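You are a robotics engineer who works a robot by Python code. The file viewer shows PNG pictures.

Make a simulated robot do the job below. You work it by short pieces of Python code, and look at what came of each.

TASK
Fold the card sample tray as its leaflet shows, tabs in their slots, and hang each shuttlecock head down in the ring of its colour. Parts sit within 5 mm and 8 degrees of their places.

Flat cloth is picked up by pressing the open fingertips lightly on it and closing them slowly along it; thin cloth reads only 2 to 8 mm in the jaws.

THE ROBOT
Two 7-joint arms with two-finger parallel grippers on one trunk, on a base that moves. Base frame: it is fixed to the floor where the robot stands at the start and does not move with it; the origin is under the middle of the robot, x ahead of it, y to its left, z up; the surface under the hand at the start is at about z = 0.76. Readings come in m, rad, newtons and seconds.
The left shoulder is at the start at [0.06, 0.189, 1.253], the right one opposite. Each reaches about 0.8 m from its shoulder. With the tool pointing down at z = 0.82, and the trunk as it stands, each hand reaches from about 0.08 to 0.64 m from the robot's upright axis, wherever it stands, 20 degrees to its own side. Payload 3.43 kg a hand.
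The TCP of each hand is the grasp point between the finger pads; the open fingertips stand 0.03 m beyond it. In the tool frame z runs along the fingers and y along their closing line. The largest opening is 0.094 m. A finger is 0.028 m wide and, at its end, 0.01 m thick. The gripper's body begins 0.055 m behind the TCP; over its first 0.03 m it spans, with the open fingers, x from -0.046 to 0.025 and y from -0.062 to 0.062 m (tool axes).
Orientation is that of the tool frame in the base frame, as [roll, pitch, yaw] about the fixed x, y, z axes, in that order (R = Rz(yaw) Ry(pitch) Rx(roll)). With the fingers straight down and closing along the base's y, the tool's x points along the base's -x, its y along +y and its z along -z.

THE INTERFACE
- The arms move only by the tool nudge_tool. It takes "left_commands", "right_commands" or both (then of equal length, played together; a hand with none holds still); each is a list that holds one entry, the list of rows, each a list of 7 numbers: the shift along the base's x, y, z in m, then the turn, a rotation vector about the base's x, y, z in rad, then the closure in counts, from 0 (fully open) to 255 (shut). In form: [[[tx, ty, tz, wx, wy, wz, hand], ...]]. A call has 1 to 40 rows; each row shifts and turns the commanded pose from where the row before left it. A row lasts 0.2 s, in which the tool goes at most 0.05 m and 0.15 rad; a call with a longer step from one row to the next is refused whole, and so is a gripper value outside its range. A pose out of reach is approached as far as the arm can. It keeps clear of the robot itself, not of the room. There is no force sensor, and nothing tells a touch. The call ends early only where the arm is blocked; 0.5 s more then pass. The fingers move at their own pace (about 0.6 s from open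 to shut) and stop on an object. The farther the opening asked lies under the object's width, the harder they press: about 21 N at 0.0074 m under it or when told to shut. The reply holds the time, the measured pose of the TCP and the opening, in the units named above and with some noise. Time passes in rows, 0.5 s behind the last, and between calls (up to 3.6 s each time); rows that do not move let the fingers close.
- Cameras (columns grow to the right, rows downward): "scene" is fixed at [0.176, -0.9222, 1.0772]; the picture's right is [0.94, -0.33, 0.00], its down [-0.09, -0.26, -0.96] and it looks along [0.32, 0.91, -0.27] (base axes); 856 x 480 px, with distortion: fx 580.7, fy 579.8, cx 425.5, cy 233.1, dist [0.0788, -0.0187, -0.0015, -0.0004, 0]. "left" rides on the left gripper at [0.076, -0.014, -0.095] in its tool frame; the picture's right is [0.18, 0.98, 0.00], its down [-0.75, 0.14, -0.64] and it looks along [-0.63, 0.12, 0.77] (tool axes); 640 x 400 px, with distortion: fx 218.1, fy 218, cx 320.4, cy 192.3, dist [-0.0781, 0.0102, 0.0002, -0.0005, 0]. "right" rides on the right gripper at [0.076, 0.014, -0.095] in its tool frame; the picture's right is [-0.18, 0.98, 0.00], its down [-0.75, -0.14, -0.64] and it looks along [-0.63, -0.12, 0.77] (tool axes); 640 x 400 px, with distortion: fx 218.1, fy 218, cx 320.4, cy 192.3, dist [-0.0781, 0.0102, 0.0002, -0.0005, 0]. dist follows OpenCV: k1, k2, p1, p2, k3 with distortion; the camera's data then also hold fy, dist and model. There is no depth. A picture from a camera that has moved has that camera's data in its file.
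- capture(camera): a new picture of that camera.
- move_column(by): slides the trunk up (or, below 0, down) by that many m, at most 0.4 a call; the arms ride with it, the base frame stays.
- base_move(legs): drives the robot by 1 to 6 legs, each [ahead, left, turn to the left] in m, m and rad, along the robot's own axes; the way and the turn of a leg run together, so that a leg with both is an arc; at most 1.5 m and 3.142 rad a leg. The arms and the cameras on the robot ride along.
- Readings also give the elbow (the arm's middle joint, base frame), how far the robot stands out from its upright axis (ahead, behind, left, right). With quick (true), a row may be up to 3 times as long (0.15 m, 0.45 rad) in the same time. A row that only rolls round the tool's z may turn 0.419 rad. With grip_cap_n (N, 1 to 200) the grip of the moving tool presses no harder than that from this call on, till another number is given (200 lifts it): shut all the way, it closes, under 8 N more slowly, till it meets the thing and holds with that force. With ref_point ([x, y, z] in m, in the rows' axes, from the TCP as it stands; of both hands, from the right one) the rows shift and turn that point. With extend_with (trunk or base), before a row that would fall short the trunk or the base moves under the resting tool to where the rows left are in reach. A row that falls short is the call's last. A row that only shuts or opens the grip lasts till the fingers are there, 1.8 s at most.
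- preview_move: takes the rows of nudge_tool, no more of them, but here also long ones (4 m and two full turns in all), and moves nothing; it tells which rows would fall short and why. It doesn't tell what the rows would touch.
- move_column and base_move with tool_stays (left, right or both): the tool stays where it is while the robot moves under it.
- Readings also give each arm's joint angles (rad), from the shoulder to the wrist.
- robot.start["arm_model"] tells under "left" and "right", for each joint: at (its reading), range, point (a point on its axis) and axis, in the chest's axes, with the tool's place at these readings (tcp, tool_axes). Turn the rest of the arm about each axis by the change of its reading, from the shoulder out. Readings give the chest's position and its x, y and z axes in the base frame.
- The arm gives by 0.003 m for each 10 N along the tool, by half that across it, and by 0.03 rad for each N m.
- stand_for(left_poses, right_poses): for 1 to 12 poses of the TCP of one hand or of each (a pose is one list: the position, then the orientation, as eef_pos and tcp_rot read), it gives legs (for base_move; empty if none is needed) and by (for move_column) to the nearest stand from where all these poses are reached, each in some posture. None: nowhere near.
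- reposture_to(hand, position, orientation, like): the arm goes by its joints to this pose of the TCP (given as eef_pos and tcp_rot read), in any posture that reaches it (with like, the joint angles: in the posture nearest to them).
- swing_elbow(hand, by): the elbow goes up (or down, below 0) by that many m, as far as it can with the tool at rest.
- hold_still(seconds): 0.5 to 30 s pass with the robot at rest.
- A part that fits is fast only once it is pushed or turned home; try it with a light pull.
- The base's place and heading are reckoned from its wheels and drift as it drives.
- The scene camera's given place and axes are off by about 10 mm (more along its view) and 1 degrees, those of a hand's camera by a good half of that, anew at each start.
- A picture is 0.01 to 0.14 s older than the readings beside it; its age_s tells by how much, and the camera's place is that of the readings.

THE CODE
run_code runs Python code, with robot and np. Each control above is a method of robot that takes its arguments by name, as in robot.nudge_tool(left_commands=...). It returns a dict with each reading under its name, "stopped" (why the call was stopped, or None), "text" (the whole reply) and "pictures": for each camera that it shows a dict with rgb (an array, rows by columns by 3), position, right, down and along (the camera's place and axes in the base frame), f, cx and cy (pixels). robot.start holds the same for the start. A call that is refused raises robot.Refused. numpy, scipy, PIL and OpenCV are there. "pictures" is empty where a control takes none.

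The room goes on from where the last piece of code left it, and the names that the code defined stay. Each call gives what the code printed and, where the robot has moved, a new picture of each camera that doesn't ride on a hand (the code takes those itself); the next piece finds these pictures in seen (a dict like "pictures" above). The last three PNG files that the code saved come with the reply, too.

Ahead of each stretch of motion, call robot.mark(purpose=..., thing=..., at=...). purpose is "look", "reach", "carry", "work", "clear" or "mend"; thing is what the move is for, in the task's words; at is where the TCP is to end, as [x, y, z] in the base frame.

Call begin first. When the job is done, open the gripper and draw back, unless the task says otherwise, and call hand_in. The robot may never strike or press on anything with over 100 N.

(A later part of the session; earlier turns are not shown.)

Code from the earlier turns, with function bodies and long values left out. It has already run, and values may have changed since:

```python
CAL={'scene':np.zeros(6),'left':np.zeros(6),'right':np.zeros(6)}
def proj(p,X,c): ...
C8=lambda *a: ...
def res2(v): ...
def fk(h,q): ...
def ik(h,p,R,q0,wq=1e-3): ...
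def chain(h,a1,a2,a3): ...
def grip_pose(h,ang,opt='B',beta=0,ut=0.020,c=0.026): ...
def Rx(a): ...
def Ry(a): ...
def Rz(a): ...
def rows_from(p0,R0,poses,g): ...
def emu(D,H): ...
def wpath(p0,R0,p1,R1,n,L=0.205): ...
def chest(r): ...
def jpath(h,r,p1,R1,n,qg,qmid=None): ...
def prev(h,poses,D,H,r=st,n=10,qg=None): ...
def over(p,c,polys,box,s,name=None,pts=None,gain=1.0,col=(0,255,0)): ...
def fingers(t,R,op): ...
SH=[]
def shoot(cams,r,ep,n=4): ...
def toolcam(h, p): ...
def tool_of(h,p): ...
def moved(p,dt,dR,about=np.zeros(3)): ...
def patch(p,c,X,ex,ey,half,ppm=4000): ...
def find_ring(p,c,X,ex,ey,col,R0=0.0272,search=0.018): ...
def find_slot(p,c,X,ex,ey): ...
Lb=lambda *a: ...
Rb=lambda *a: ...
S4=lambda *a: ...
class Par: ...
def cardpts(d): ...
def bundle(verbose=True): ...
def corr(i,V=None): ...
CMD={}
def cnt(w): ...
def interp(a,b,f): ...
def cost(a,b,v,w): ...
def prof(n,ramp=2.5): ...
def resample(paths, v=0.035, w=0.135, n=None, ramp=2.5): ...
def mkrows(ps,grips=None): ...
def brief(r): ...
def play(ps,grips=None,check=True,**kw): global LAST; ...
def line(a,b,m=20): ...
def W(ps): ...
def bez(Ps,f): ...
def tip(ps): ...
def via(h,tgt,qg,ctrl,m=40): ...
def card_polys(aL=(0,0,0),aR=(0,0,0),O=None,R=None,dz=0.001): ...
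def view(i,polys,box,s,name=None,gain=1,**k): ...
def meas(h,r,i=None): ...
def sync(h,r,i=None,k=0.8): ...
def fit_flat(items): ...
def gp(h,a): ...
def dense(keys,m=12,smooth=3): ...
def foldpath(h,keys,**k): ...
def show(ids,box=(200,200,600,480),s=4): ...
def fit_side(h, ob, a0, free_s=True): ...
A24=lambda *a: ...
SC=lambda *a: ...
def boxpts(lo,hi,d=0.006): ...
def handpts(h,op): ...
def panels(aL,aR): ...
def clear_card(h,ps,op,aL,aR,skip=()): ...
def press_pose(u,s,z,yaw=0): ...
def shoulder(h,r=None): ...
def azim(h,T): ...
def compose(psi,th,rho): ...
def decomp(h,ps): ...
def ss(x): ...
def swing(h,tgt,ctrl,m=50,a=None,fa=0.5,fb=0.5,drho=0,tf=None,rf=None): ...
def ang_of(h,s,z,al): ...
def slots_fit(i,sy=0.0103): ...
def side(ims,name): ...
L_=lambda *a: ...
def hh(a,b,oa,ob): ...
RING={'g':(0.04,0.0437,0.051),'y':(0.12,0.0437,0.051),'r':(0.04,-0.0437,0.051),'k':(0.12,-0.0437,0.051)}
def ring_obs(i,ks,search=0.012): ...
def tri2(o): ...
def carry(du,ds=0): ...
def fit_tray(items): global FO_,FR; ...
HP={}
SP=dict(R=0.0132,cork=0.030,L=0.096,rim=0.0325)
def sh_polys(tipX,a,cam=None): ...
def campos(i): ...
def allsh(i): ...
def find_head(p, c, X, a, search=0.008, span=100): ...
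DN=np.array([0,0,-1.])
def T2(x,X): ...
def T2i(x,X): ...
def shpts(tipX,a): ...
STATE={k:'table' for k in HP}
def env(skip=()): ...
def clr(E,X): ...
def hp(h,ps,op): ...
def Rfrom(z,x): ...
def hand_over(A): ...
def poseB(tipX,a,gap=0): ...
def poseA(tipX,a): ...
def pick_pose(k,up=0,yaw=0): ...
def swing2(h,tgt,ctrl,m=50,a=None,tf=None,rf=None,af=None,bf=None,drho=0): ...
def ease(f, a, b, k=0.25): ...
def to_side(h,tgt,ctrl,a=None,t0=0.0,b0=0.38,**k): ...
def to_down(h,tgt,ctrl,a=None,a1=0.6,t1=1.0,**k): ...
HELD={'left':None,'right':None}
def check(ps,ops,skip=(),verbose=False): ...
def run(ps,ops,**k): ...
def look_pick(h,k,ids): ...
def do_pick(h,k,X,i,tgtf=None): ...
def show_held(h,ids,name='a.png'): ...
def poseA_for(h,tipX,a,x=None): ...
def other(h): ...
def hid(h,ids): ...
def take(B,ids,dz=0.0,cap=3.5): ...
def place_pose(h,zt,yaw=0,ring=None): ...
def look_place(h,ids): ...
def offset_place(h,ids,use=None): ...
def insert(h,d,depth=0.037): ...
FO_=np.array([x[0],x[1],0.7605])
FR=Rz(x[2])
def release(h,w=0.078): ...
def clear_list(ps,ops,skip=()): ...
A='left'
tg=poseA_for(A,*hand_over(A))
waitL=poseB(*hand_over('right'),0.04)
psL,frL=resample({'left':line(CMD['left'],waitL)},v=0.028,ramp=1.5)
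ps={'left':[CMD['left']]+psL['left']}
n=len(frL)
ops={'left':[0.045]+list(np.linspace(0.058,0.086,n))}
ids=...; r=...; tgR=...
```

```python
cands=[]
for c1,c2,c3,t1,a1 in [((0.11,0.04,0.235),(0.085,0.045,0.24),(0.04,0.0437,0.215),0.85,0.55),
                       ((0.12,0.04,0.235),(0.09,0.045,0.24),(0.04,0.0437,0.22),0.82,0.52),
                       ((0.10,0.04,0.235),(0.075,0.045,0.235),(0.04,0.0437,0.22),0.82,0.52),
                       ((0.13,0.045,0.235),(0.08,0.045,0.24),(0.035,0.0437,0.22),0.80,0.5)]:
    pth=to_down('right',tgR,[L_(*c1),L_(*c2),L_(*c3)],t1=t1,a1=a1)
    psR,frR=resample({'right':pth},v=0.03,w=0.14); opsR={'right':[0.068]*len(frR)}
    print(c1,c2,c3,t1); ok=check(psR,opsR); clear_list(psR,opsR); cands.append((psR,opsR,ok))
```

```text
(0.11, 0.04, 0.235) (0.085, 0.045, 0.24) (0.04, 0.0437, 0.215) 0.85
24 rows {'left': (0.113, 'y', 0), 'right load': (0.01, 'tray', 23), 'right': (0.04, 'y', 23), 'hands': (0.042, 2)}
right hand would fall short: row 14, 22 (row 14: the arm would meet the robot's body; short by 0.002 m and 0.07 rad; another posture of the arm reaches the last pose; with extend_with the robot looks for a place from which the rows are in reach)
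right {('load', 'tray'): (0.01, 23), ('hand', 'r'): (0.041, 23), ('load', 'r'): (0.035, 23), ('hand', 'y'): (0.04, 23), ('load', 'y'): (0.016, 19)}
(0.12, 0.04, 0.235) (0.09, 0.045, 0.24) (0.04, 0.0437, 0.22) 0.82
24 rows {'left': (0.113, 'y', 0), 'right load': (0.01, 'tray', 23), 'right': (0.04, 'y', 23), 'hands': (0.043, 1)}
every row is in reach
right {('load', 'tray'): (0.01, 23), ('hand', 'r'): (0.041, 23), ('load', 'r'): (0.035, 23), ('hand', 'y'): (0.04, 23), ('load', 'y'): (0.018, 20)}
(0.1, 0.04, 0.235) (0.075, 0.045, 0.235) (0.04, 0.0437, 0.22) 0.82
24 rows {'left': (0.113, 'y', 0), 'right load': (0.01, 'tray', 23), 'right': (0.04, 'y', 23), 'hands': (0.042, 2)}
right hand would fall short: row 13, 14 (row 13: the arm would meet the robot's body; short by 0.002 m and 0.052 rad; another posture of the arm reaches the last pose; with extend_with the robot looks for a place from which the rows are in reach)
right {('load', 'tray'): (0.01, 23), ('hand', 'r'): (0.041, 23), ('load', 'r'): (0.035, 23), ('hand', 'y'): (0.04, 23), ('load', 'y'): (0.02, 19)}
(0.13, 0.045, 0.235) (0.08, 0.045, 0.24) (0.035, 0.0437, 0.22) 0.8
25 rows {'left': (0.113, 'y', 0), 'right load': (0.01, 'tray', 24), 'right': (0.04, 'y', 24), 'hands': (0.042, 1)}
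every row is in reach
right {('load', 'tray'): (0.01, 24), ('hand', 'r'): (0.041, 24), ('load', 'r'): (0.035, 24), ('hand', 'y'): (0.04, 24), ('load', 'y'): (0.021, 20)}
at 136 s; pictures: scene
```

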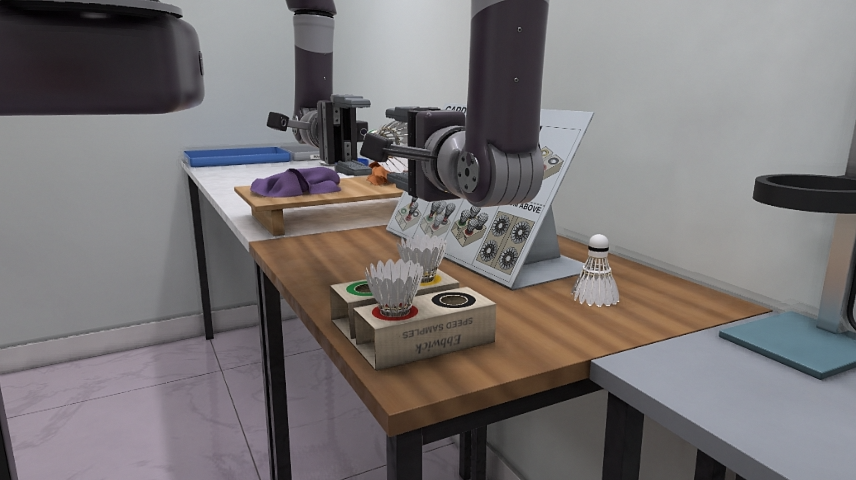

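```python
for c1,c2,c3,t1,a1 in [((0.135,0.045,0.235),(0.095,0.047,0.245),(0.033,0.0437,0.228),0.78,0.5),((0.135,0.045,0.235),(0.09,0.047,0.245),(0.036,0.0437,0.228),0.76,0.48)]:
    pth=to_down('right',tgR,[L_(*c1),L_(*c2),L_(*c3)],t1=t1,a1=a1)
    psR,frR=resample({'right':pth},v=0.03,w=0.14); opsR={'right':[0.068]*len(frR)}
    print(c1,c2,c3,t1); ok=check(psR,opsR); clear_list(psR,opsR); cands.append((psR,opsR,ok))
    for P_ in psR['right']: print((FR.T@(tip(P_)-FO_)).round(3),np.round(decomp('right',P_),1),(FR.T@(P_[0]+P_[1]@HELD['right'][1]-FO_)).round(3))
```

```text
(0.135, 0.045, 0.235) (0.095, 0.047, 0.245) (0.033, 0.0437, 0.228) 0.78
25 rows {'left': (0.113, 'y', 0), 'right load': (0.01, 'tray', 24), 'right': (0.04, 'y', 24), 'hands': (0.042, 1)}
every row is in reach
right {('load', 'tray'): (0.01, 24), ('hand', 'r'): (0.041, 24), ('load', 'r'): (0.035, 24), ('hand', 'y'): (0.04, 24), ('load', 'y'): (0.025, 20)}
[0.091 0.048 0.235] [96.1 88.  88.9] [0.091 0.133 0.232]
[0.096 0.047 0.236] [93.1 85.3 84.9] [0.101 0.132 0.228]
[0.1   0.047 0.236] [88.7 82.8 78.5] [0.111 0.131 0.224]
[0.102 0.047 0.236] [84.3 80.8 71.9] [0.12  0.129 0.221]
[0.104 0.047 0.236] [79.7 78.9 65. ] [0.128 0.126 0.219]
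[0.105 0.047 0.236] [75.2 77.  58. ] [0.135 0.123 0.216]
[0.106 0.046 0.236] [70.5 75.1 50.9] [0.142 0.12  0.213]
[0.106 0.046 0.237] [65.8 73.2 43.7] [0.148 0.116 0.211]
[0.106 0.046 0.237] [61.1 71.2 36.3] [0.153 0.111 0.208]
[0.105 0.046 0.237] [56.3 69.2 28.7] [0.156 0.106 0.205]
[0.104 0.046 0.236] [51.3 67.1 21. ] [0.159 0.1   0.202]
[0.102 0.046 0.236] [46.4 64.9 13.1] [0.161 0.094 0.199]
[0.1   0.046 0.236] [41.3 62.8  4.9] [0.162 0.088 0.196]
[0.097 0.046 0.235] [36.4 59.7 -2.9] [0.161 0.081 0.191]
[0.093 0.046 0.234] [32.4 54.3 -9.4] [0.155 0.074 0.183]
[0.088 0.046 0.233] [ 30.   47.4 -13.6] [0.145 0.069 0.174]
[0.082 0.046 0.23 ] [ 29.9  39.7 -14.3] [0.132 0.065 0.164]
[0.076 0.045 0.227] [ 30.3  32.  -14.3] [0.116 0.062 0.154]
[0.069 0.045 0.222] [ 30.7  24.2 -14.4] [0.1   0.058 0.144]
[0.063 0.045 0.217] [ 31.1  16.5 -14.4] [0.084 0.054 0.135]
[0.057 0.045 0.21 ] [ 31.5   8.8 -14.4] [0.068 0.049 0.126]
[0.051 0.045 0.202] [ 32.    1.1 -14.3] [0.052 0.044 0.117]
[0.042 0.045 0.176] [ 32.8  -0.1 -14.3] [0.041 0.043 0.091]
[0.04  0.045 0.155] [ 32.9  -0.1 -14.3] [0.039 0.044 0.07 ]
[0.041 0.045 0.146] [ 32.9  -0.1 -14.3] [0.04  0.044 0.061]
(0.135, 0.045, 0.235) (0.09, 0.047, 0.245) (0.036, 0.0437, 0.228) 0.76
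25 rows {'left': (0.113, 'y', 0), 'right load': (0.01, 'tray', 24), 'right': (0.04, 'y', 24), 'hands': (0.042, 1)}
every row is in reach
right {('load', 'tray'): (0.01, 24), ('hand', 'r'): (0.041, 24), ('load', 'r'): (0.035, 24), ('hand', 'y'): (0.04, 24), ('load', 'y'): (0.026, 20)}
[0.09  0.048 0.235] [96.  88.  88.9] [0.091 0.133 0.232]
[0.096 0.047 0.236] [93.  85.3 84.8] [0.101 0.132 0.228]
[0.1   0.047 0.236] [88.6 82.8 78.4] [0.111 0.131 0.224]
[0.102 0.047 0.236] [84.1 80.9 71.6] [0.12  0.129 0.221]
[0.103 0.047 0.236] [79.6 79.  64.7] [0.128 0.126 0.219]
[0.105 0.047 0.236] [75.  77.1 57.6] [0.135 0.123 0.216]
[0.105 0.046 0.236] [70.3 75.2 50.4] [0.141 0.12  0.213]
[0.105 0.046 0.236] [65.5 73.3 43.1] [0.147 0.116 0.211]
[0.105 0.046 0.237] [60.7 71.3 35.6] [0.152 0.111 0.208]
[0.104 0.046 0.237] [55.9 69.3 28. ] [0.156 0.106 0.205]
[0.103 0.046 0.236] [50.9 67.2 20.2] [0.159 0.1   0.202]
[0.101 0.046 0.236] [45.8 65.1 12.2] [0.161 0.094 0.199]
[0.099 0.046 0.236] [40.7 62.9  4. ] [0.162 0.087 0.196]
[0.097 0.046 0.235] [35.7 59.9 -4. ] [0.161 0.08  0.192]
[0.093 0.046 0.235] [ 31.8  54.2 -10.3] [0.155 0.074 0.184]
[0.088 0.046 0.233] [ 29.7  47.1 -14.1] [0.145 0.068 0.174]
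[0.083 0.046 0.231] [ 29.9  39.3 -14.3] [0.132 0.065 0.164]
[0.076 0.045 0.227] [ 30.3  31.5 -14.3] [0.117 0.062 0.154]
[0.07  0.045 0.223] [ 30.7  23.7 -14.4] [0.101 0.058 0.145]
[0.064 0.045 0.218] [ 31.   15.9 -14.4] [0.085 0.053 0.136]
[0.058 0.045 0.212] [ 31.4   8.1 -14.5] [0.068 0.049 0.128]
[0.052 0.045 0.204] [ 32.    0.4 -14.3] [0.052 0.044 0.119]
[0.042 0.045 0.176] [ 32.7  -0.1 -14.3] [0.042 0.043 0.091]
[0.041 0.045 0.155] [ 32.9  -0.1 -14.3] [0.04  0.044 0.07 ]
[0.041 0.045 0.146] [ 32.9  -0.1 -14.3] [0.04  0.044 0.061]
at 136 s; pictures: scene
```

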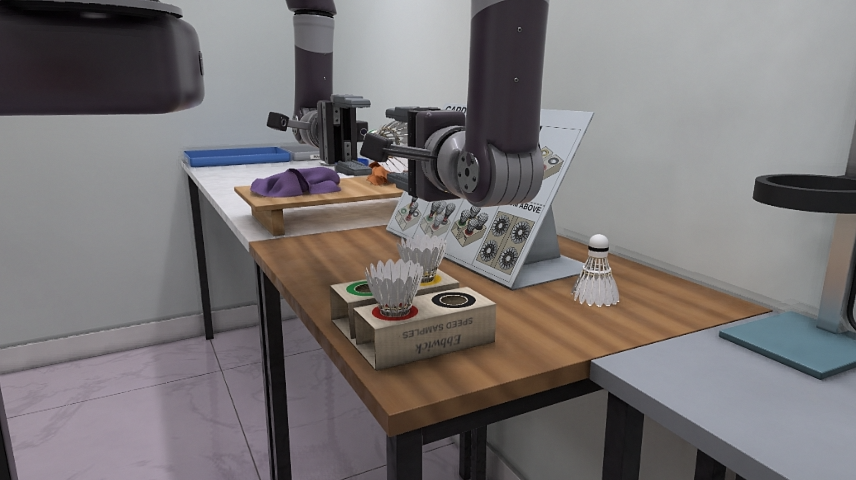

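```python
psR,opsR,ok=cands[-2]; assert ok
robot.mark(purpose='carry',thing='green shuttlecock',at=tgR[0].tolist())
r=play(psR); Hov=0.010
ids=shoot(['left','right','scene'],r,2); print(ids)
look_place('right',ids); ro,T,a=offset_place('right',ids)
```

```text
t 141.8 stopped None
  left [ 0.3624 -0.055   0.9946] err mm [-1.9  0.2 -0.9] rot err [0.006 0.004 0.002] open 0.0856 q [0.318, 1.196, 0.307, 1.709, -1.881, -1.543, 1.504]
  right [ 0.3396 -0.2022  0.9374] err mm [0.7 2.2 0.9] rot err [-0.     0.003 -0.001] open 0.0685 q [-0.456, 0.611, 0.457, 2.007, 0.019, 0.066, -0.265]
  chest z 1.2348
[140, 141, 142]
tip model [0.0003 0.0018 0.01  ] axis [ 0.0038 -0.0004  1.    ]
left ring [ 0.0022 -0.0018  0.    ] 0.0273 0.85 0.08
right ring [0.     0.0003 0.    ] 0.0269 0.67 0.07
scene ring [ 0.0008 -0.0003  0.    ] 0.0279 0.5 0.18
at 142 s; pictures: scene, a.png, b.png
```

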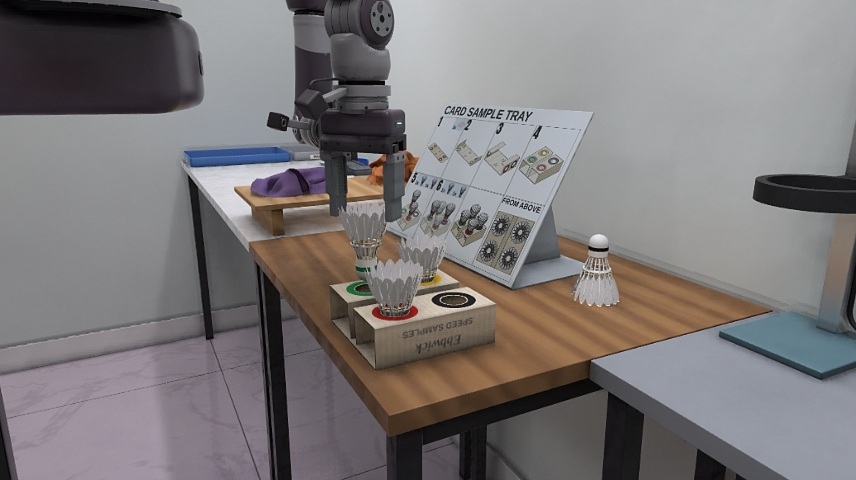

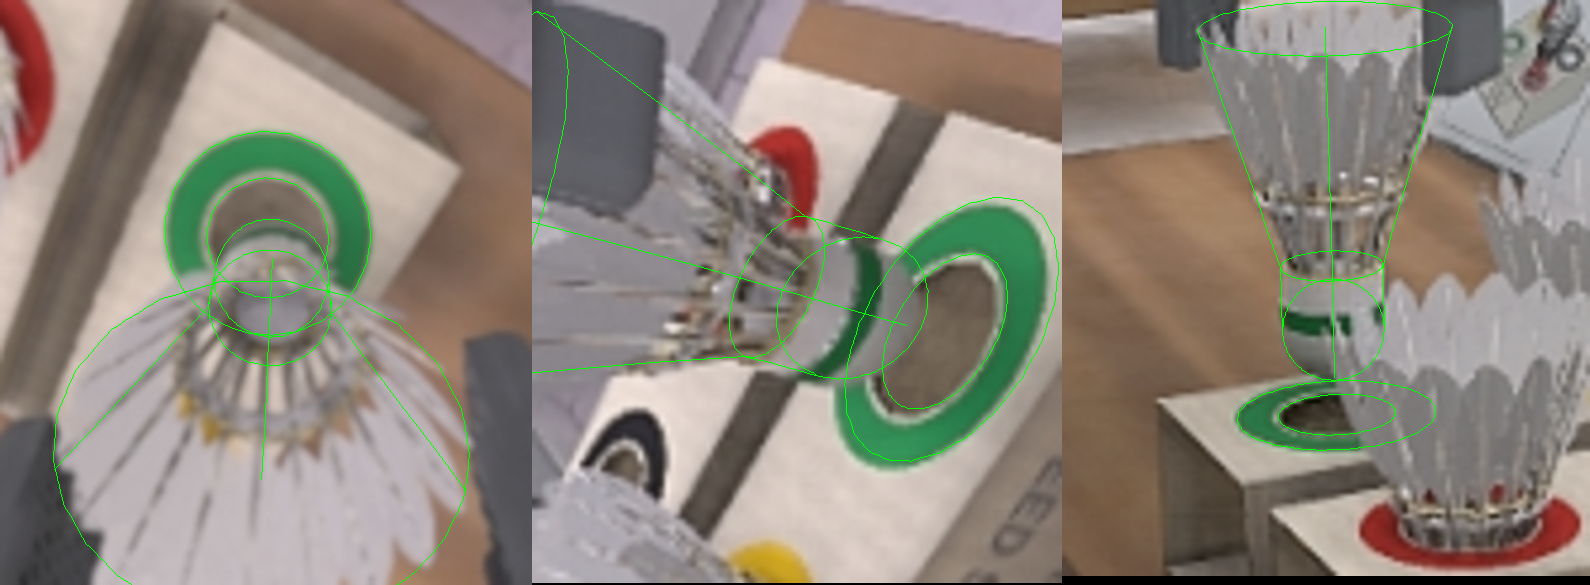

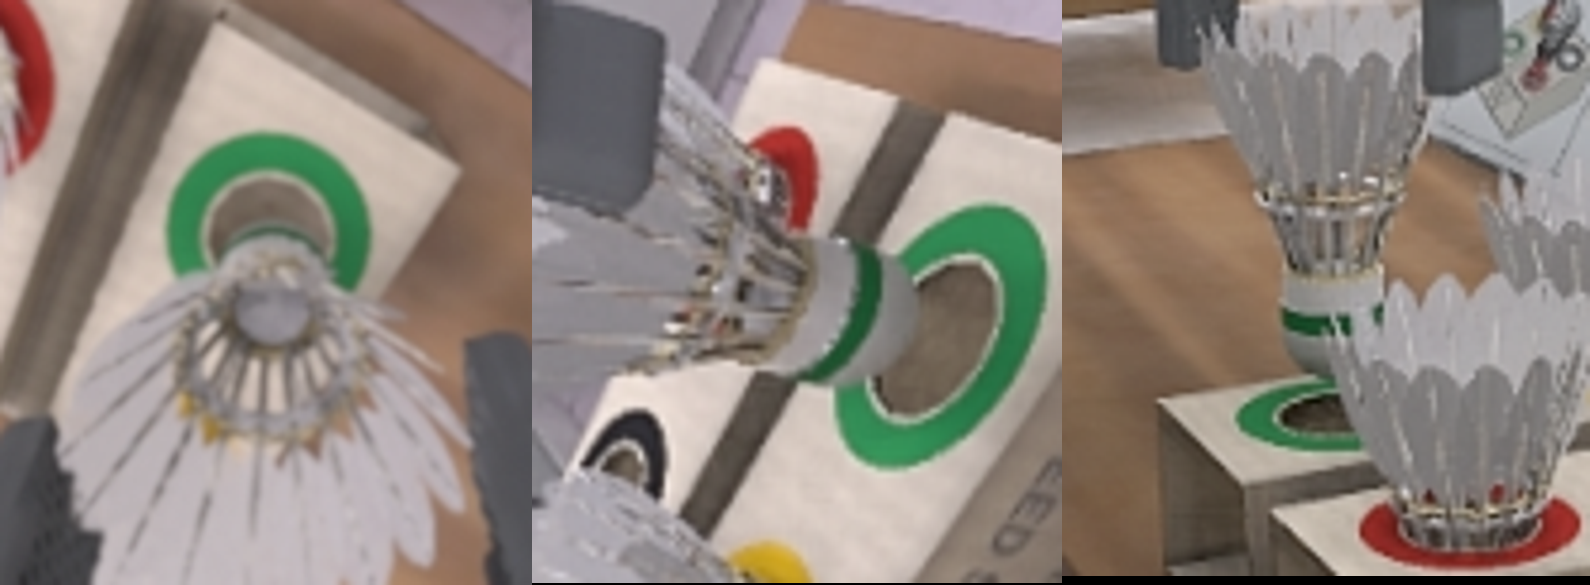

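```python
t,R=CMD['right']; fin=(t+FR@np.array([-0.0003,-0.0013,0])-[0,0,0.0535],R)
clear_list({'right':[fin]},{'right':[0.079]})
robot.mark(purpose='carry',thing='green shuttlecock',at=fin[0].tolist())
r,ids=insert('right',(-0.0003,-0.0013),depth=0.0435)
```

```text
right {('hand', 'tray'): (0.041, 0), ('load', 'tray'): (0.001, 0), ('hand', 'r'): (0.013, 0), ('load', 'r'): (0.02, 0), ('hand', 'y'): (0.013, 0), ('load', 'y'): (0.014, 0)}
t 144.4 stopped None
  left [ 0.3624 -0.0547  0.9945] err mm [-1.9  0.5 -1. ] rot err [0.006 0.004 0.002] open 0.0856 q [0.318, 1.215, 0.307, 1.693, -1.881, -1.543, 1.503]
  right [ 0.34   -0.2039  0.8832] err mm [1.3 1.9 0.2] rot err [-0.     0.003 -0.001] open 0.0685 q [-0.45, 0.794, 0.506, 1.885, -0.037, -0.044, -0.215]
  chest z 1.2399
[143, 144, 145]
tip model [-0.      0.0017 -0.0429] axis [ 0.0023 -0.0019  1.    ]
at 144 s; pictures: scene, a.png, b.png
```

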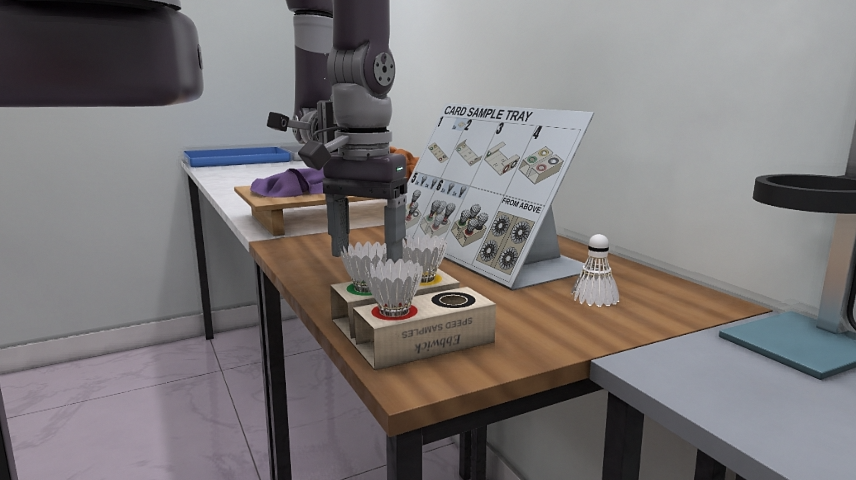

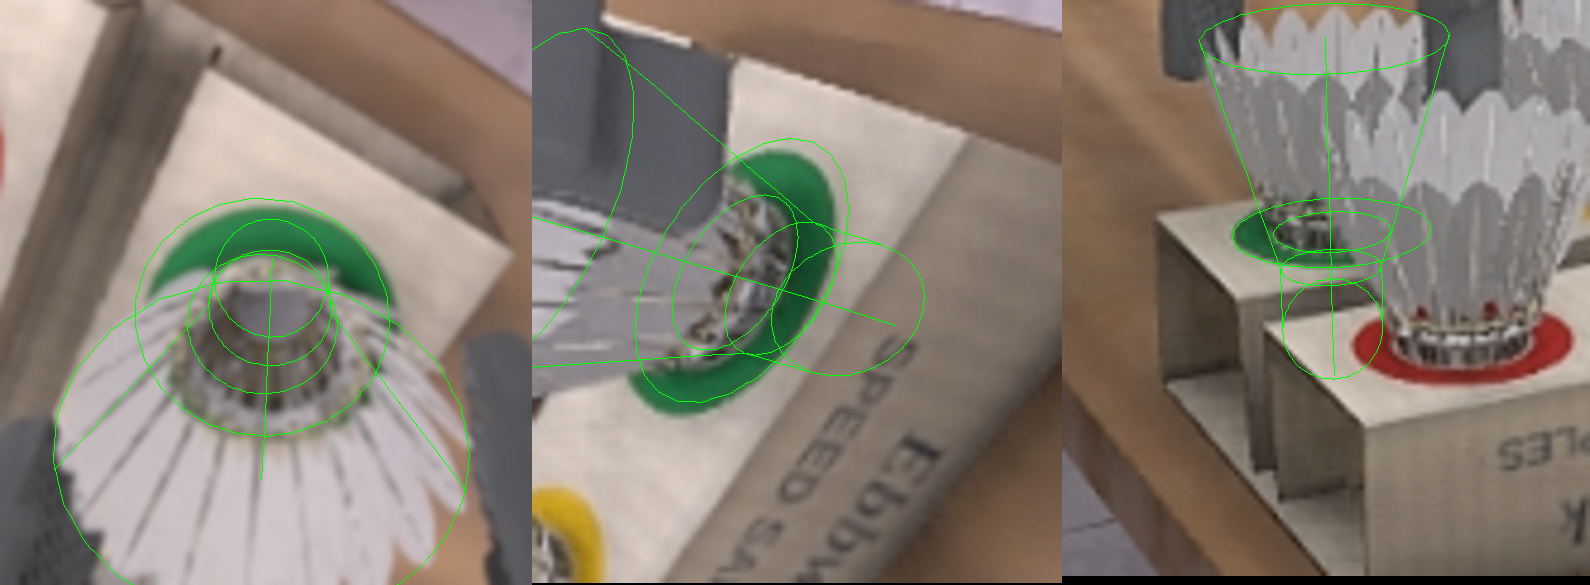

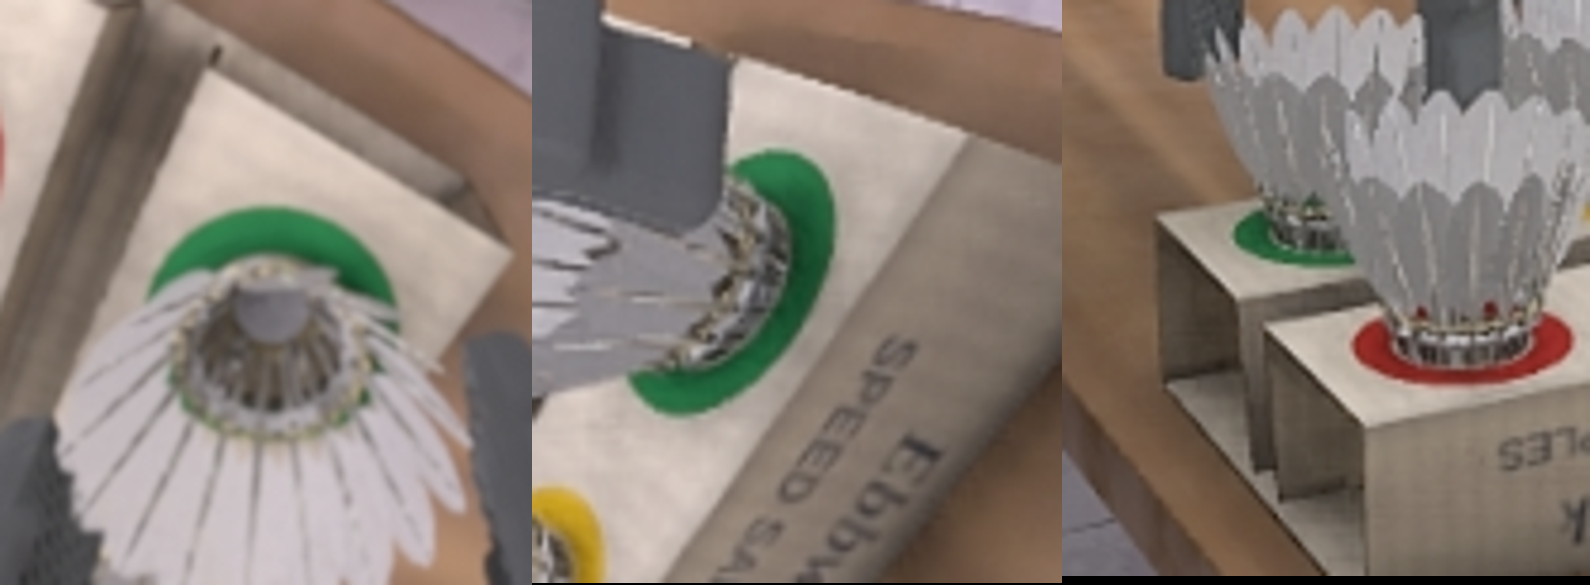

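```python
r,ids=release('right',0.080)
HELD['right']=None; STATE['g']='ring'
h='right'; a=CMD[h]
def pick_tilt(k,up=0,th=22):
    psi=azim('right',HP[k]); R=compose(psi,th,0)
    T=HP[k]+[0,0,SP['R']-0.0295+up]+0.003*np.array([np.cos(np.radians(psi)),np.sin(np.radians(psi)),0])
    return T-0.03*R[:,2],R
for th in (10,15,20,25):
    g=pick_tilt('k',0.042,th); g0=pick_tilt('k',0,th)
    T0,T1=tip(a),tip(g)
    pth=swing2(h,g,[T0+[0,0,0.04],T0+[0,0,0.06],T0+[0,0,0.055]+0.2*(T1-T0),T1+[0,0,0.03]-0.2*(T1-T0),T1+[0,0,0.015]],m=100,tf=lambda f:ease(f,0.45,0.95),rf=lambda f:ease(f,0.25,0.9),af=lambda f:1-ease(f,0.25,0.7))
    ps,fr=resample({h:pth},v=0.036,ramp=3.5)
    print(th,len(fr),robot.preview_move(**mkrows({h:ps[h]+line(g,g0,4)[1:]}))['text'])
```

```text
t 145.0 stopped None
  left [ 0.3626 -0.0549  0.9946] err mm [-1.7  0.3 -0.9] rot err [0.006 0.004 0.002] open 0.0856 q [0.318, 1.213, 0.307, 1.693, -1.881, -1.543, 1.503]
  right [ 0.3388 -0.2052  0.8825] err mm [ 0.1  0.6 -0.5] rot err [-0.     0.003  0.001] open 0.0805 q [-0.45, 0.794, 0.51, 1.885, -0.03, -0.044, -0.222]
  chest z 1.2398
[146, 147, 148]
tip model [-0.0012  0.0008 -0.044 ] axis [ 0.0037 -0.0013  1.    ]
10 14 every row is in reach
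15 14 every row is in reach
20 13 every row is in reach
25 13 every row is in reach
at 145 s; pictures: scene, a.png, b.png
```

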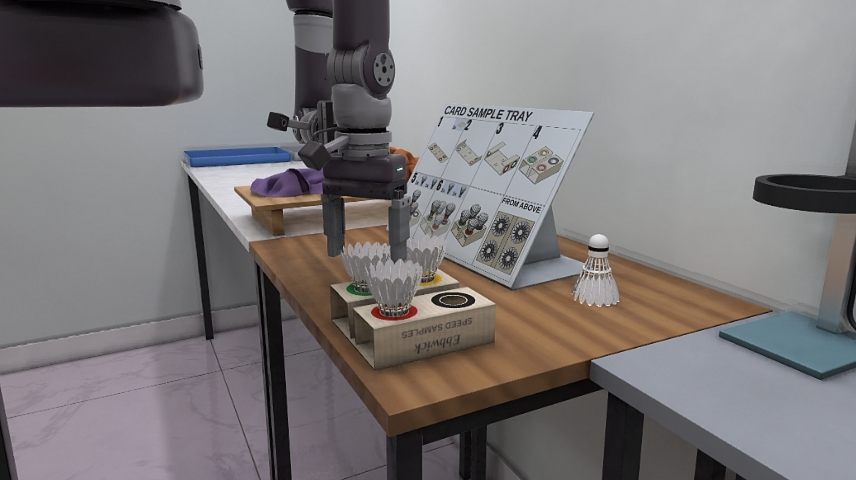

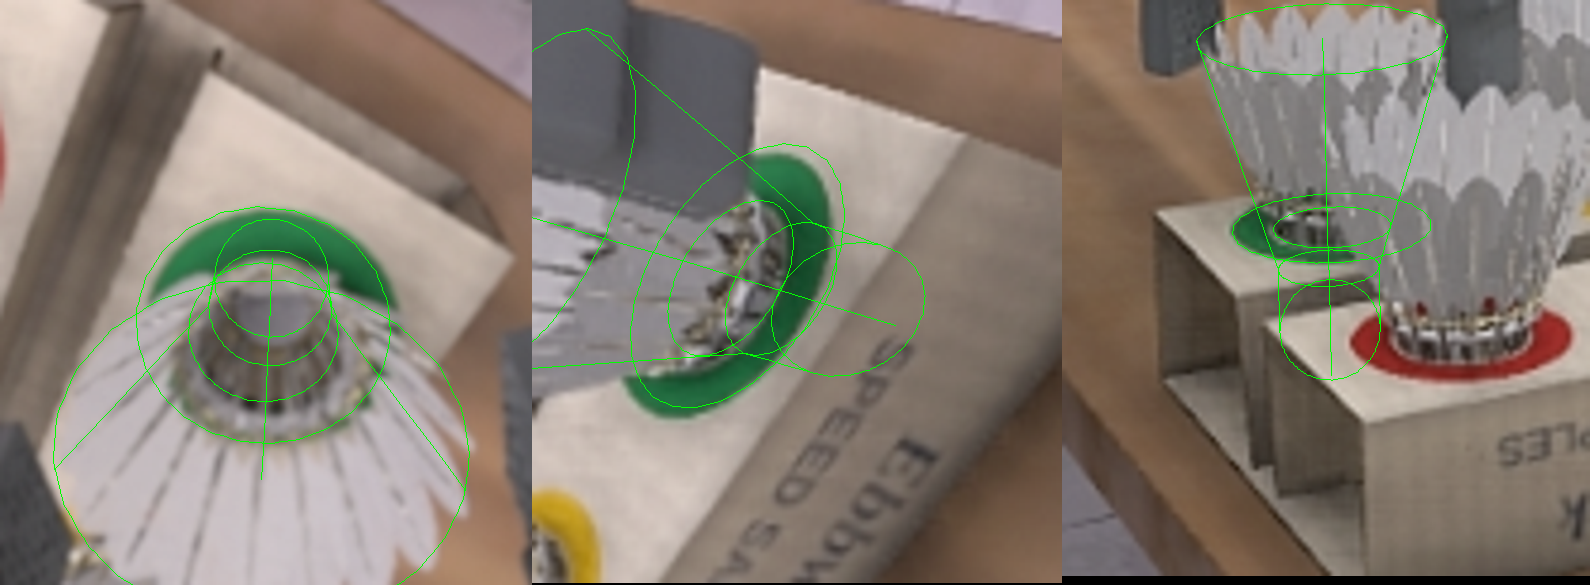

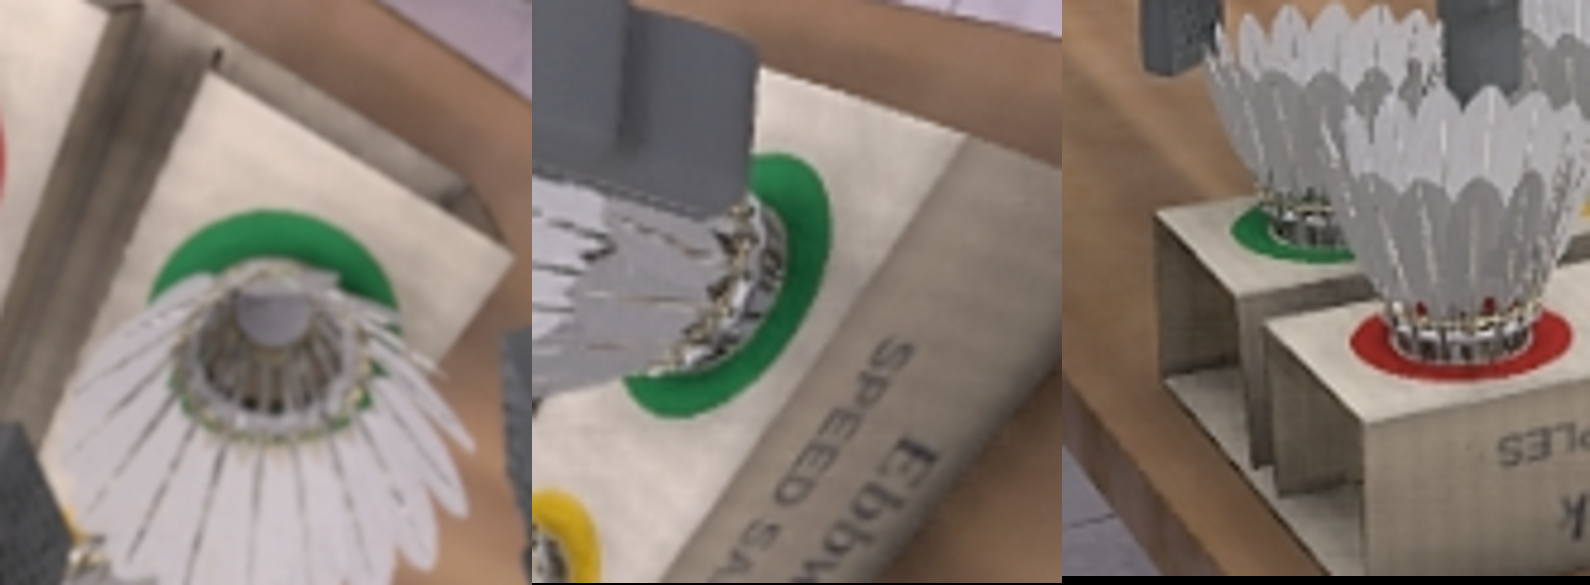

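```python
TH=18
g=pick_tilt('k',0.045,TH); g0=pick_tilt('k',0,TH)
T0,T1=tip(a),tip(g)
pth=swing2(h,g,[T0+[0,0,0.04],T0+[0,0,0.06],T0+[0,0,0.055]+0.2*(T1-T0),T1+[0,0,0.03]-0.2*(T1-T0),T1+[0,0,0.015]],m=100,tf=lambda f:ease(f,0.45,0.95),rf=lambda f:ease(f,0.25,0.9),af=lambda f:1-ease(f,0.25,0.7))
ps,fr=resample({h:pth},v=0.034,ramp=4.0)
ops={h:[0.080 if f<0.5 else 0.055 for f in fr]}
check(ps,ops,verbose=True); clear_list(ps,ops)
for P_ in ps[h]: print(np.round(decomp(h,P_),1))
clear_list({h:ps[h]+line(g,g0,4)[1:]},{h:ops[h]+[0.05,0.045,0.04]})
```

```text
0 [array([0.041, 0.044, 0.101])] 0.051
1 [array([0.043, 0.043, 0.117])] 0.054
2 [array([0.06 , 0.04 , 0.134])] 0.061
3 [array([0.093, 0.034, 0.141])] 0.071
4 [array([0.126, 0.028, 0.143])] 0.077
5 [array([0.159, 0.022, 0.143])] 0.095
6 [array([0.193, 0.015, 0.142])] 0.119
7 [array([0.228, 0.009, 0.14 ])] 0.137
8 [array([0.262, 0.002, 0.138])] 0.152
9 [array([ 0.297, -0.004,  0.134])] 0.163
10 [array([ 0.331, -0.011,  0.129])] 0.176
11 [array([ 0.357, -0.016,  0.124])] 0.189
12 [array([ 0.373, -0.019,  0.119])] 0.2
13 [array([ 0.378, -0.02 ,  0.113])] 0.203
14 rows {'left': (0.113, 'y', 0), 'right': (0.006, 'g', 0), 'hands': (0.051, 0)}
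every row is in reach
right {('hand', 'tray'): (0.046, 0), ('hand', 'leaflet'): (0.04, 11), ('hand', 'r'): (0.013, 0), ('hand', 'y'): (0.013, 0), ('hand', 'g'): (0.006, 0), ('hand', 'k'): (0.025, 13)}
[ 32.5  -0.1 -14.8]
[ 32.2  -0.1 -14.8]
[ 30.3  -0.1 -14.8]
[ 27.3  -0.1 -13.6]
[ 24.6  -0.1 -11.6]
[22.3  0.4 -9.7]
[20.   2.1 -8.3]
[18.4  4.8 -6.4]
[17.   7.4 -4.7]
[15.7 10.3 -2.8]
[14.6 13.6 -1.1]
[13.8 16.5 -0.2]
[13.3 17.9 -0. ]
[13.2 18.   0. ]
right {('hand', 'tray'): (0.046, 0), ('hand', 'leaflet'): (0.039, 15), ('hand', 'r'): (0.013, 0), ('hand', 'y'): (0.013, 0), ('hand', 'g'): (0.006, 0), ('hand', 'k'): (0.006, 16)}
at 145 s; pictures: scene
```

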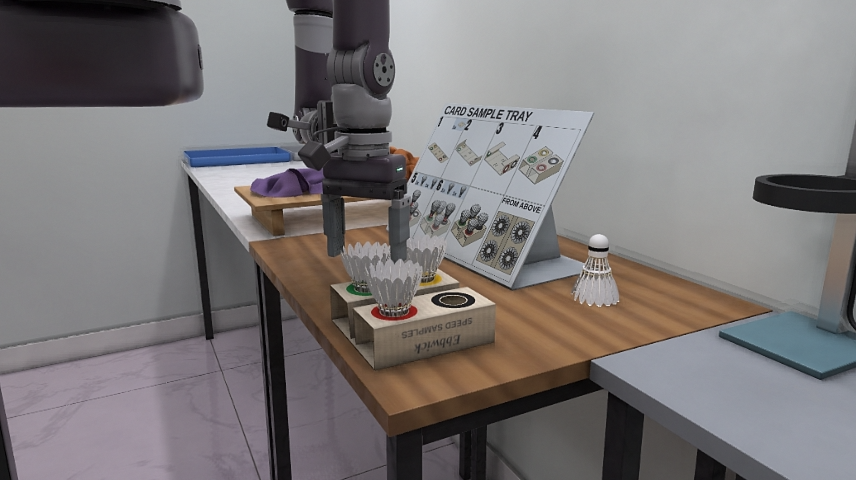

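```python
robot.mark(purpose='reach',thing='black shuttlecock',at=g[0].tolist())
r=run(ps,ops)
ids=shoot(['left','right','scene'],r,2); print(ids)
X=look_pick('right','k',ids)
u0=proj(corr(ids[2]),L_(0.08,0,0.06),CAL['scene'])[0].astype(int)
pl=[]
for k in 'yrg': pl+=sh_polys(FO_+FR@RING[k]-[0,0,0.045],-DN,campos(ids[2]))
bx=(u0[0]-100,u0[1]-75,u0[0]+100,u0[1]+85)
side([view(ids[2],pl,bx,4.2,gain=1.2),view(ids[2],[],bx,4.2,gain=1.2)],'b.png')
```

```text
t 148.2 stopped None
  left [ 0.3625 -0.0552  0.9946] err mm [-1.8  0.  -0.9] rot err [0.006 0.004 0.002] open 0.0856 q [0.318, 1.211, 0.309, 1.696, -1.881, -1.541, 1.499]
  right [ 0.6744 -0.2278  0.9017] err mm [ 2.2  0.6 -0.3] rot err [-0.004  0.002  0.001] open 0.0564 q [-0.11, 1.365, 0.068, 0.904, -0.009, 0.49, 0.009]
  chest z 1.2405
[149, 150, 151]
head by hand cam [0.0009 0.0005 0.    ] 31  scene [-0.0028  0.0009 -0.0035] 10  tool [ 0.0013  0.0004 -0.0007]
at 148 s; pictures: scene, a.png, b.png
```

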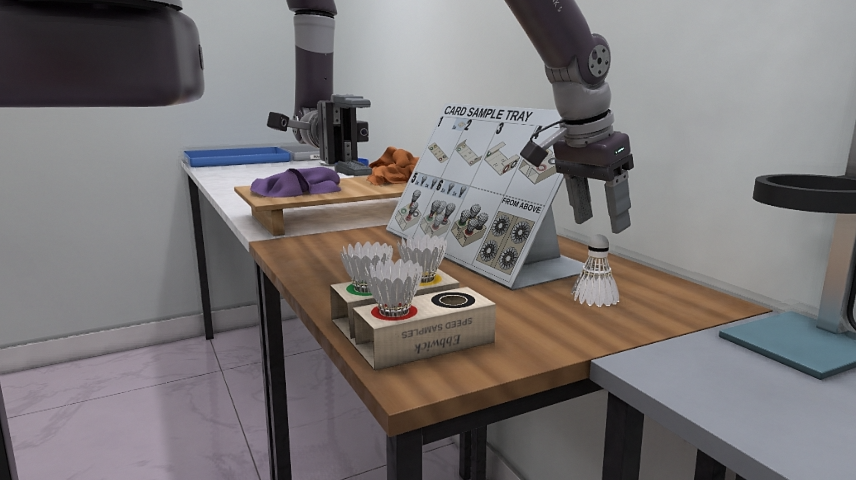

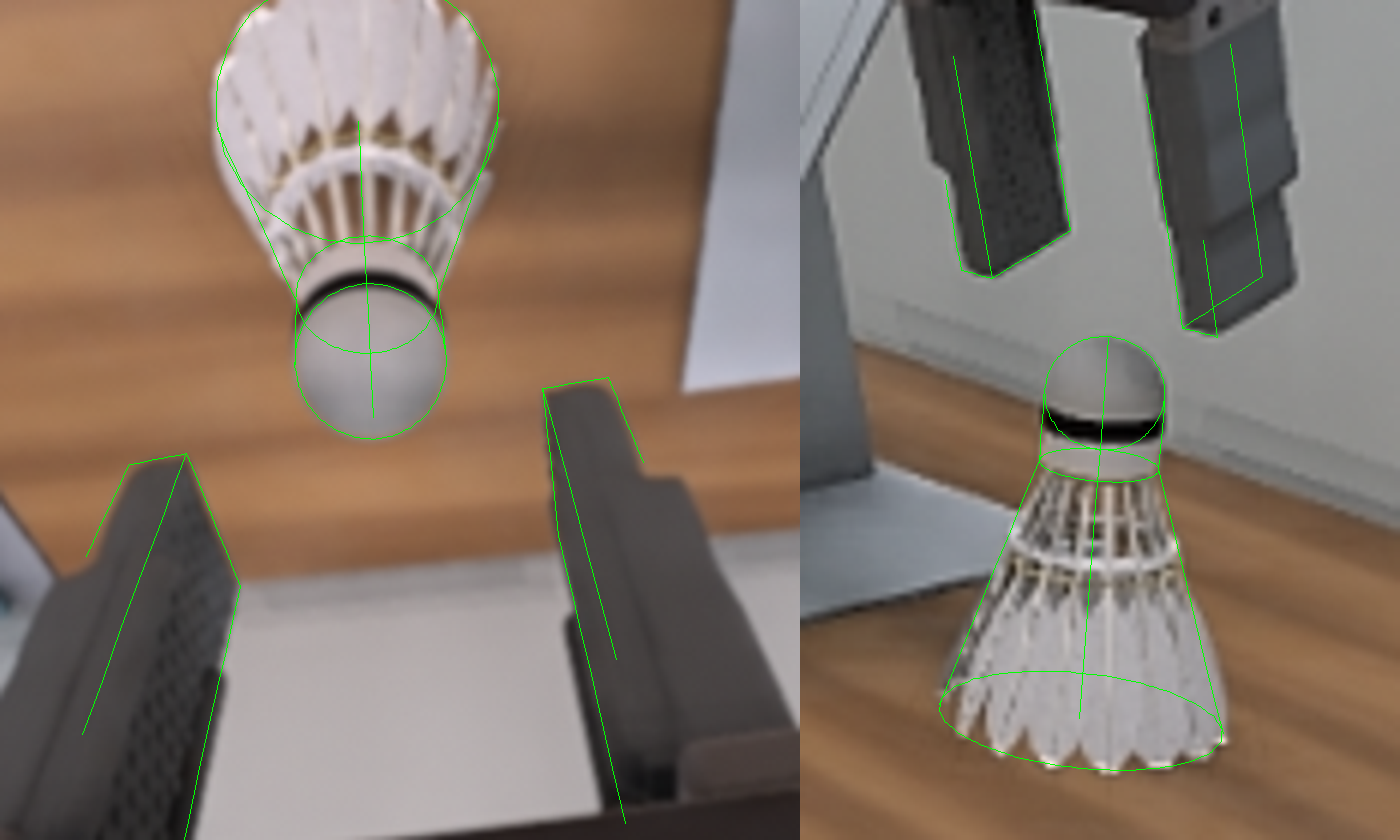

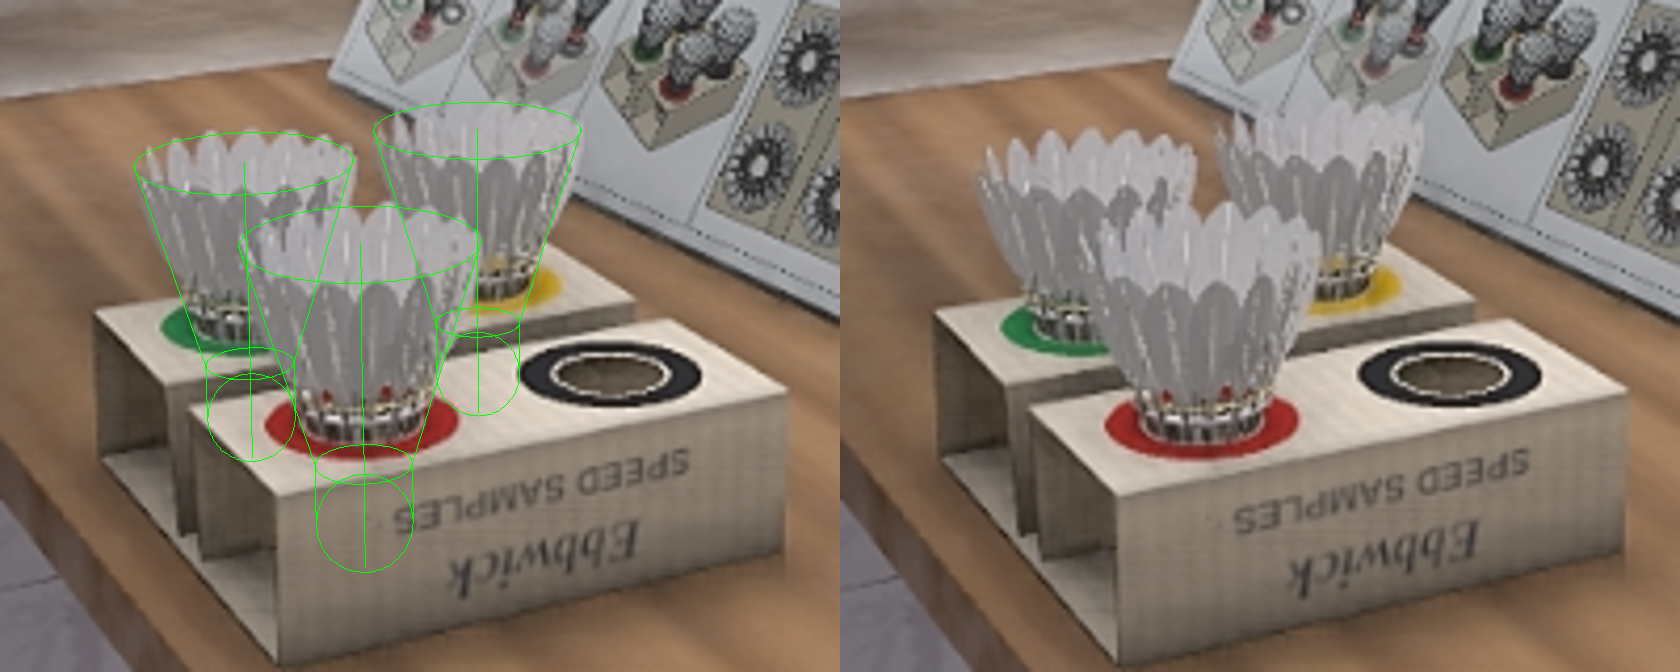

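```python
import cv2
def patch_shift(i,j,uv,hw=7):
    a=SH[i]['p']['rgb'].astype(np.float32).mean(2); b=SH[j]['p']['rgb'].astype(np.float32).mean(2)
    p0=np.array([[uv]],np.float32)
    p1,st,er=cv2.calcOpticalFlowPyrLK(a.astype(np.uint8),b.astype(np.uint8),p0,None,winSize=(2*hw+1,2*hw+1),maxLevel=0,criteria=(3,50,0.001))
    return (p1-p0).ravel().round(2)
pts={'black ring':L_(0.12,-0.0437,0.051),'red deck near outer':L_(0,-0.079,0.051),'red deck far outer':L_(0.16,-0.079,0.051),'red floor near':L_(0,-0.079,0),'red floor far':L_(0.16,-0.079,0),'green deck near outer':L_(0,0.079,0.051),'green floor near':L_(0,0.079,0),'green deck near inner':L_(0,0.008,0.051),'yellow far inner':L_(0.16,0.008,0.051),'red inner foot':L_(0,-0.008,0.0)}
for n,X_ in pts.items():
    uv=proj(corr(151),X_,CAL['scene'])[0]
    print(n,uv.round(0),[tuple(patch_shift(100,j,uv).tolist()) for j in (118,124,127,142,145,148,151)])
bx=(320,270,510,380)
side([view(127,[],bx,4.4,gain=1.3),view(151,[],bx,4.4,gain=1.3)],'b.png')
```

```text
black ring [453. 299.] [(-0.03999999910593033, 0.0), (-0.03999999910593033, -0.0), (-0.03999999910593033, -0.0), (-0.029999999329447746, 0.009999999776482582), (-0.11999999731779099, -0.05999999865889549), (-0.49000000953674316, 0.05000000074505806), (-0.5, 0.05000000074505806)]
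red deck near outer [374. 328.] [(-0.25, -1.0499999523162842), (-0.6899999976158142, -1.7100000381469727), (-0.03999999910593033, -0.3100000023841858), (0.05000000074505806, -0.03999999910593033), (-0.6000000238418579, -0.5099999904632568), (-0.9200000166893005, -0.3400000035762787), (-0.8700000047683716, -0.2199999988079071)]
red deck far outer [496. 303.] [(-0.03999999910593033, -0.05000000074505806), (-0.09000000357627869, -0.05999999865889549), (-0.18000000715255737, -0.10000000149011612), (0.019999999552965164, -0.0), (-0.25, 0.07000000029802322), (-0.3100000023841858, 0.18000000715255737), (-0.3100000023841858, 0.20999999344348907)]
red floor near [375. 371.] [(0.05999999865889549, 0.1599999964237213), (-0.0, 0.10000000149011612), (0.23000000417232513, 0.46000000834465027), (-0.03999999910593033, -0.05999999865889549), (-0.8700000047683716, -0.5099999904632568), (-1.0099999904632568, -0.27000001072883606), (-0.9300000071525574, -0.09000000357627869)]
red floor far [494. 342.] [(0.2199999988079071, -0.3799999952316284), (0.23000000417232513, -0.4300000071525574), (0.27000001072883606, -0.46000000834465027), (-0.029999999329447746, -0.0), (-0.20999999344348907, 0.009999999776482582), (-0.3400000035762787, 0.11999999731779099), (-0.05999999865889549, 0.3700000047683716)]
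green deck near outer [329. 284.] [(0.28999999165534973, -0.05999999865889549), (0.3400000035762787, -0.05000000074505806), (-0.05000000074505806, -0.07000000029802322), (0.2800000011920929, 0.05000000074505806), (1.190000057220459, -0.09000000357627869), (0.9200000166893005, -0.019999999552965164), (0.44999998807907104, -0.25)]
green floor near [331. 320.] [(0.3499999940395355, 0.3199999928474426), (0.4699999988079071, 0.38999998569488525), (0.05000000074505806, 0.05999999865889549), (-0.07999999821186066, -0.07000000029802322), (0.14000000059604645, -0.47999998927116394), (0.009999999776482582, -0.3700000047683716), (0.12999999523162842, -0.3100000023841858)]
green deck near inner [347. 302.] [(0.07999999821186066, -0.5099999904632568), (0.07000000029802322, -0.6100000143051147), (-0.019999999552965164, -0.05999999865889549), (0.009999999776482582, -0.10999999940395355), (0.20000000298023224, -0.5899999737739563), (-0.1599999964237213, -0.4099999964237213), (-0.25, -0.3199999928474426)]
yellow far inner [460. 282.] [(0.10999999940395355, -0.05999999865889549), (0.14000000059604645, -0.05000000074505806), (0.05000000074505806, -0.029999999329447746), (0.11999999731779099, -0.05000000074505806), (0.38999998569488525, -0.09000000357627869), (0.25, 0.009999999776482582), (0.1599999964237213, 0.05000000074505806)]
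red inner foot [353. 345.] [(0.25999999046325684, 0.17000000178813934), (0.30000001192092896, 0.1899999976158142), (0.03999999910593033, 0.019999999552965164), (-0.009999999776482582, -0.009999999776482582), (-0.23000000417232513, -0.49000000953674316), (-0.5199999809265137, -0.4099999964237213), (-0.47999998927116394, -0.36000001430511475)]
at 148 s; pictures: b.png
```

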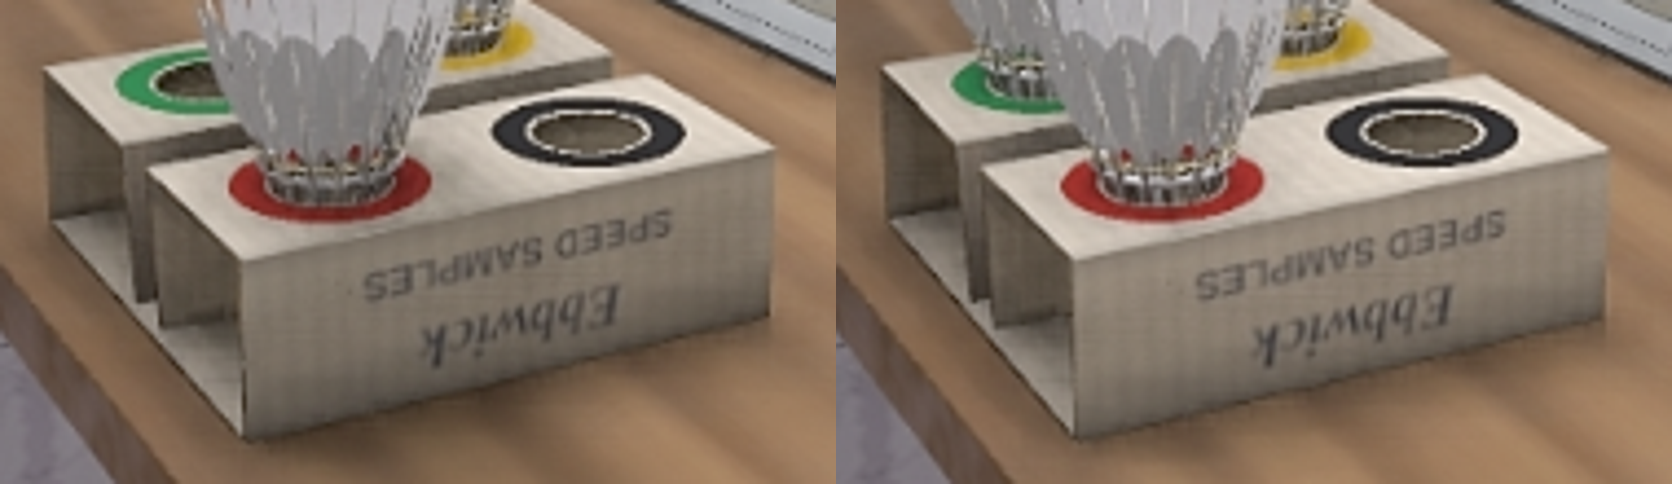

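```python
robot.mark(purpose='reach',thing='black shuttlecock',at=g0[0].tolist())
r,ids=do_pick('right','k',X,150,tgtf=lambda k:pick_tilt(k,0,TH))
print(HELD)
```

```text
t 151.6 stopped None
  left [ 0.3626 -0.0552  0.9946] err mm [-1.7  0.  -0.9] rot err [0.006 0.004 0.002] open 0.0856 q [0.318, 1.211, 0.309, 1.695, -1.881, -1.541, 1.499]
  right [ 0.6739 -0.2267  0.8538] err mm [ 2.1  1.5 -3.2] rot err [ 0.     0.002 -0.001] open 0.0276 q [-0.112, 1.52, 0.045, 0.773, -0.002, 0.487, 0.007]
  chest z 1.2406
[152, 153, 154]
tip in tool [-0.0061 -0.001  -0.0007]
{'left': None, 'right': ('k', array([-0.0061,  0.    , -0.0007]), array([ 0.3083, -0.0005,  0.9513]))}
at 152 s; pictures: scene, a.png
```

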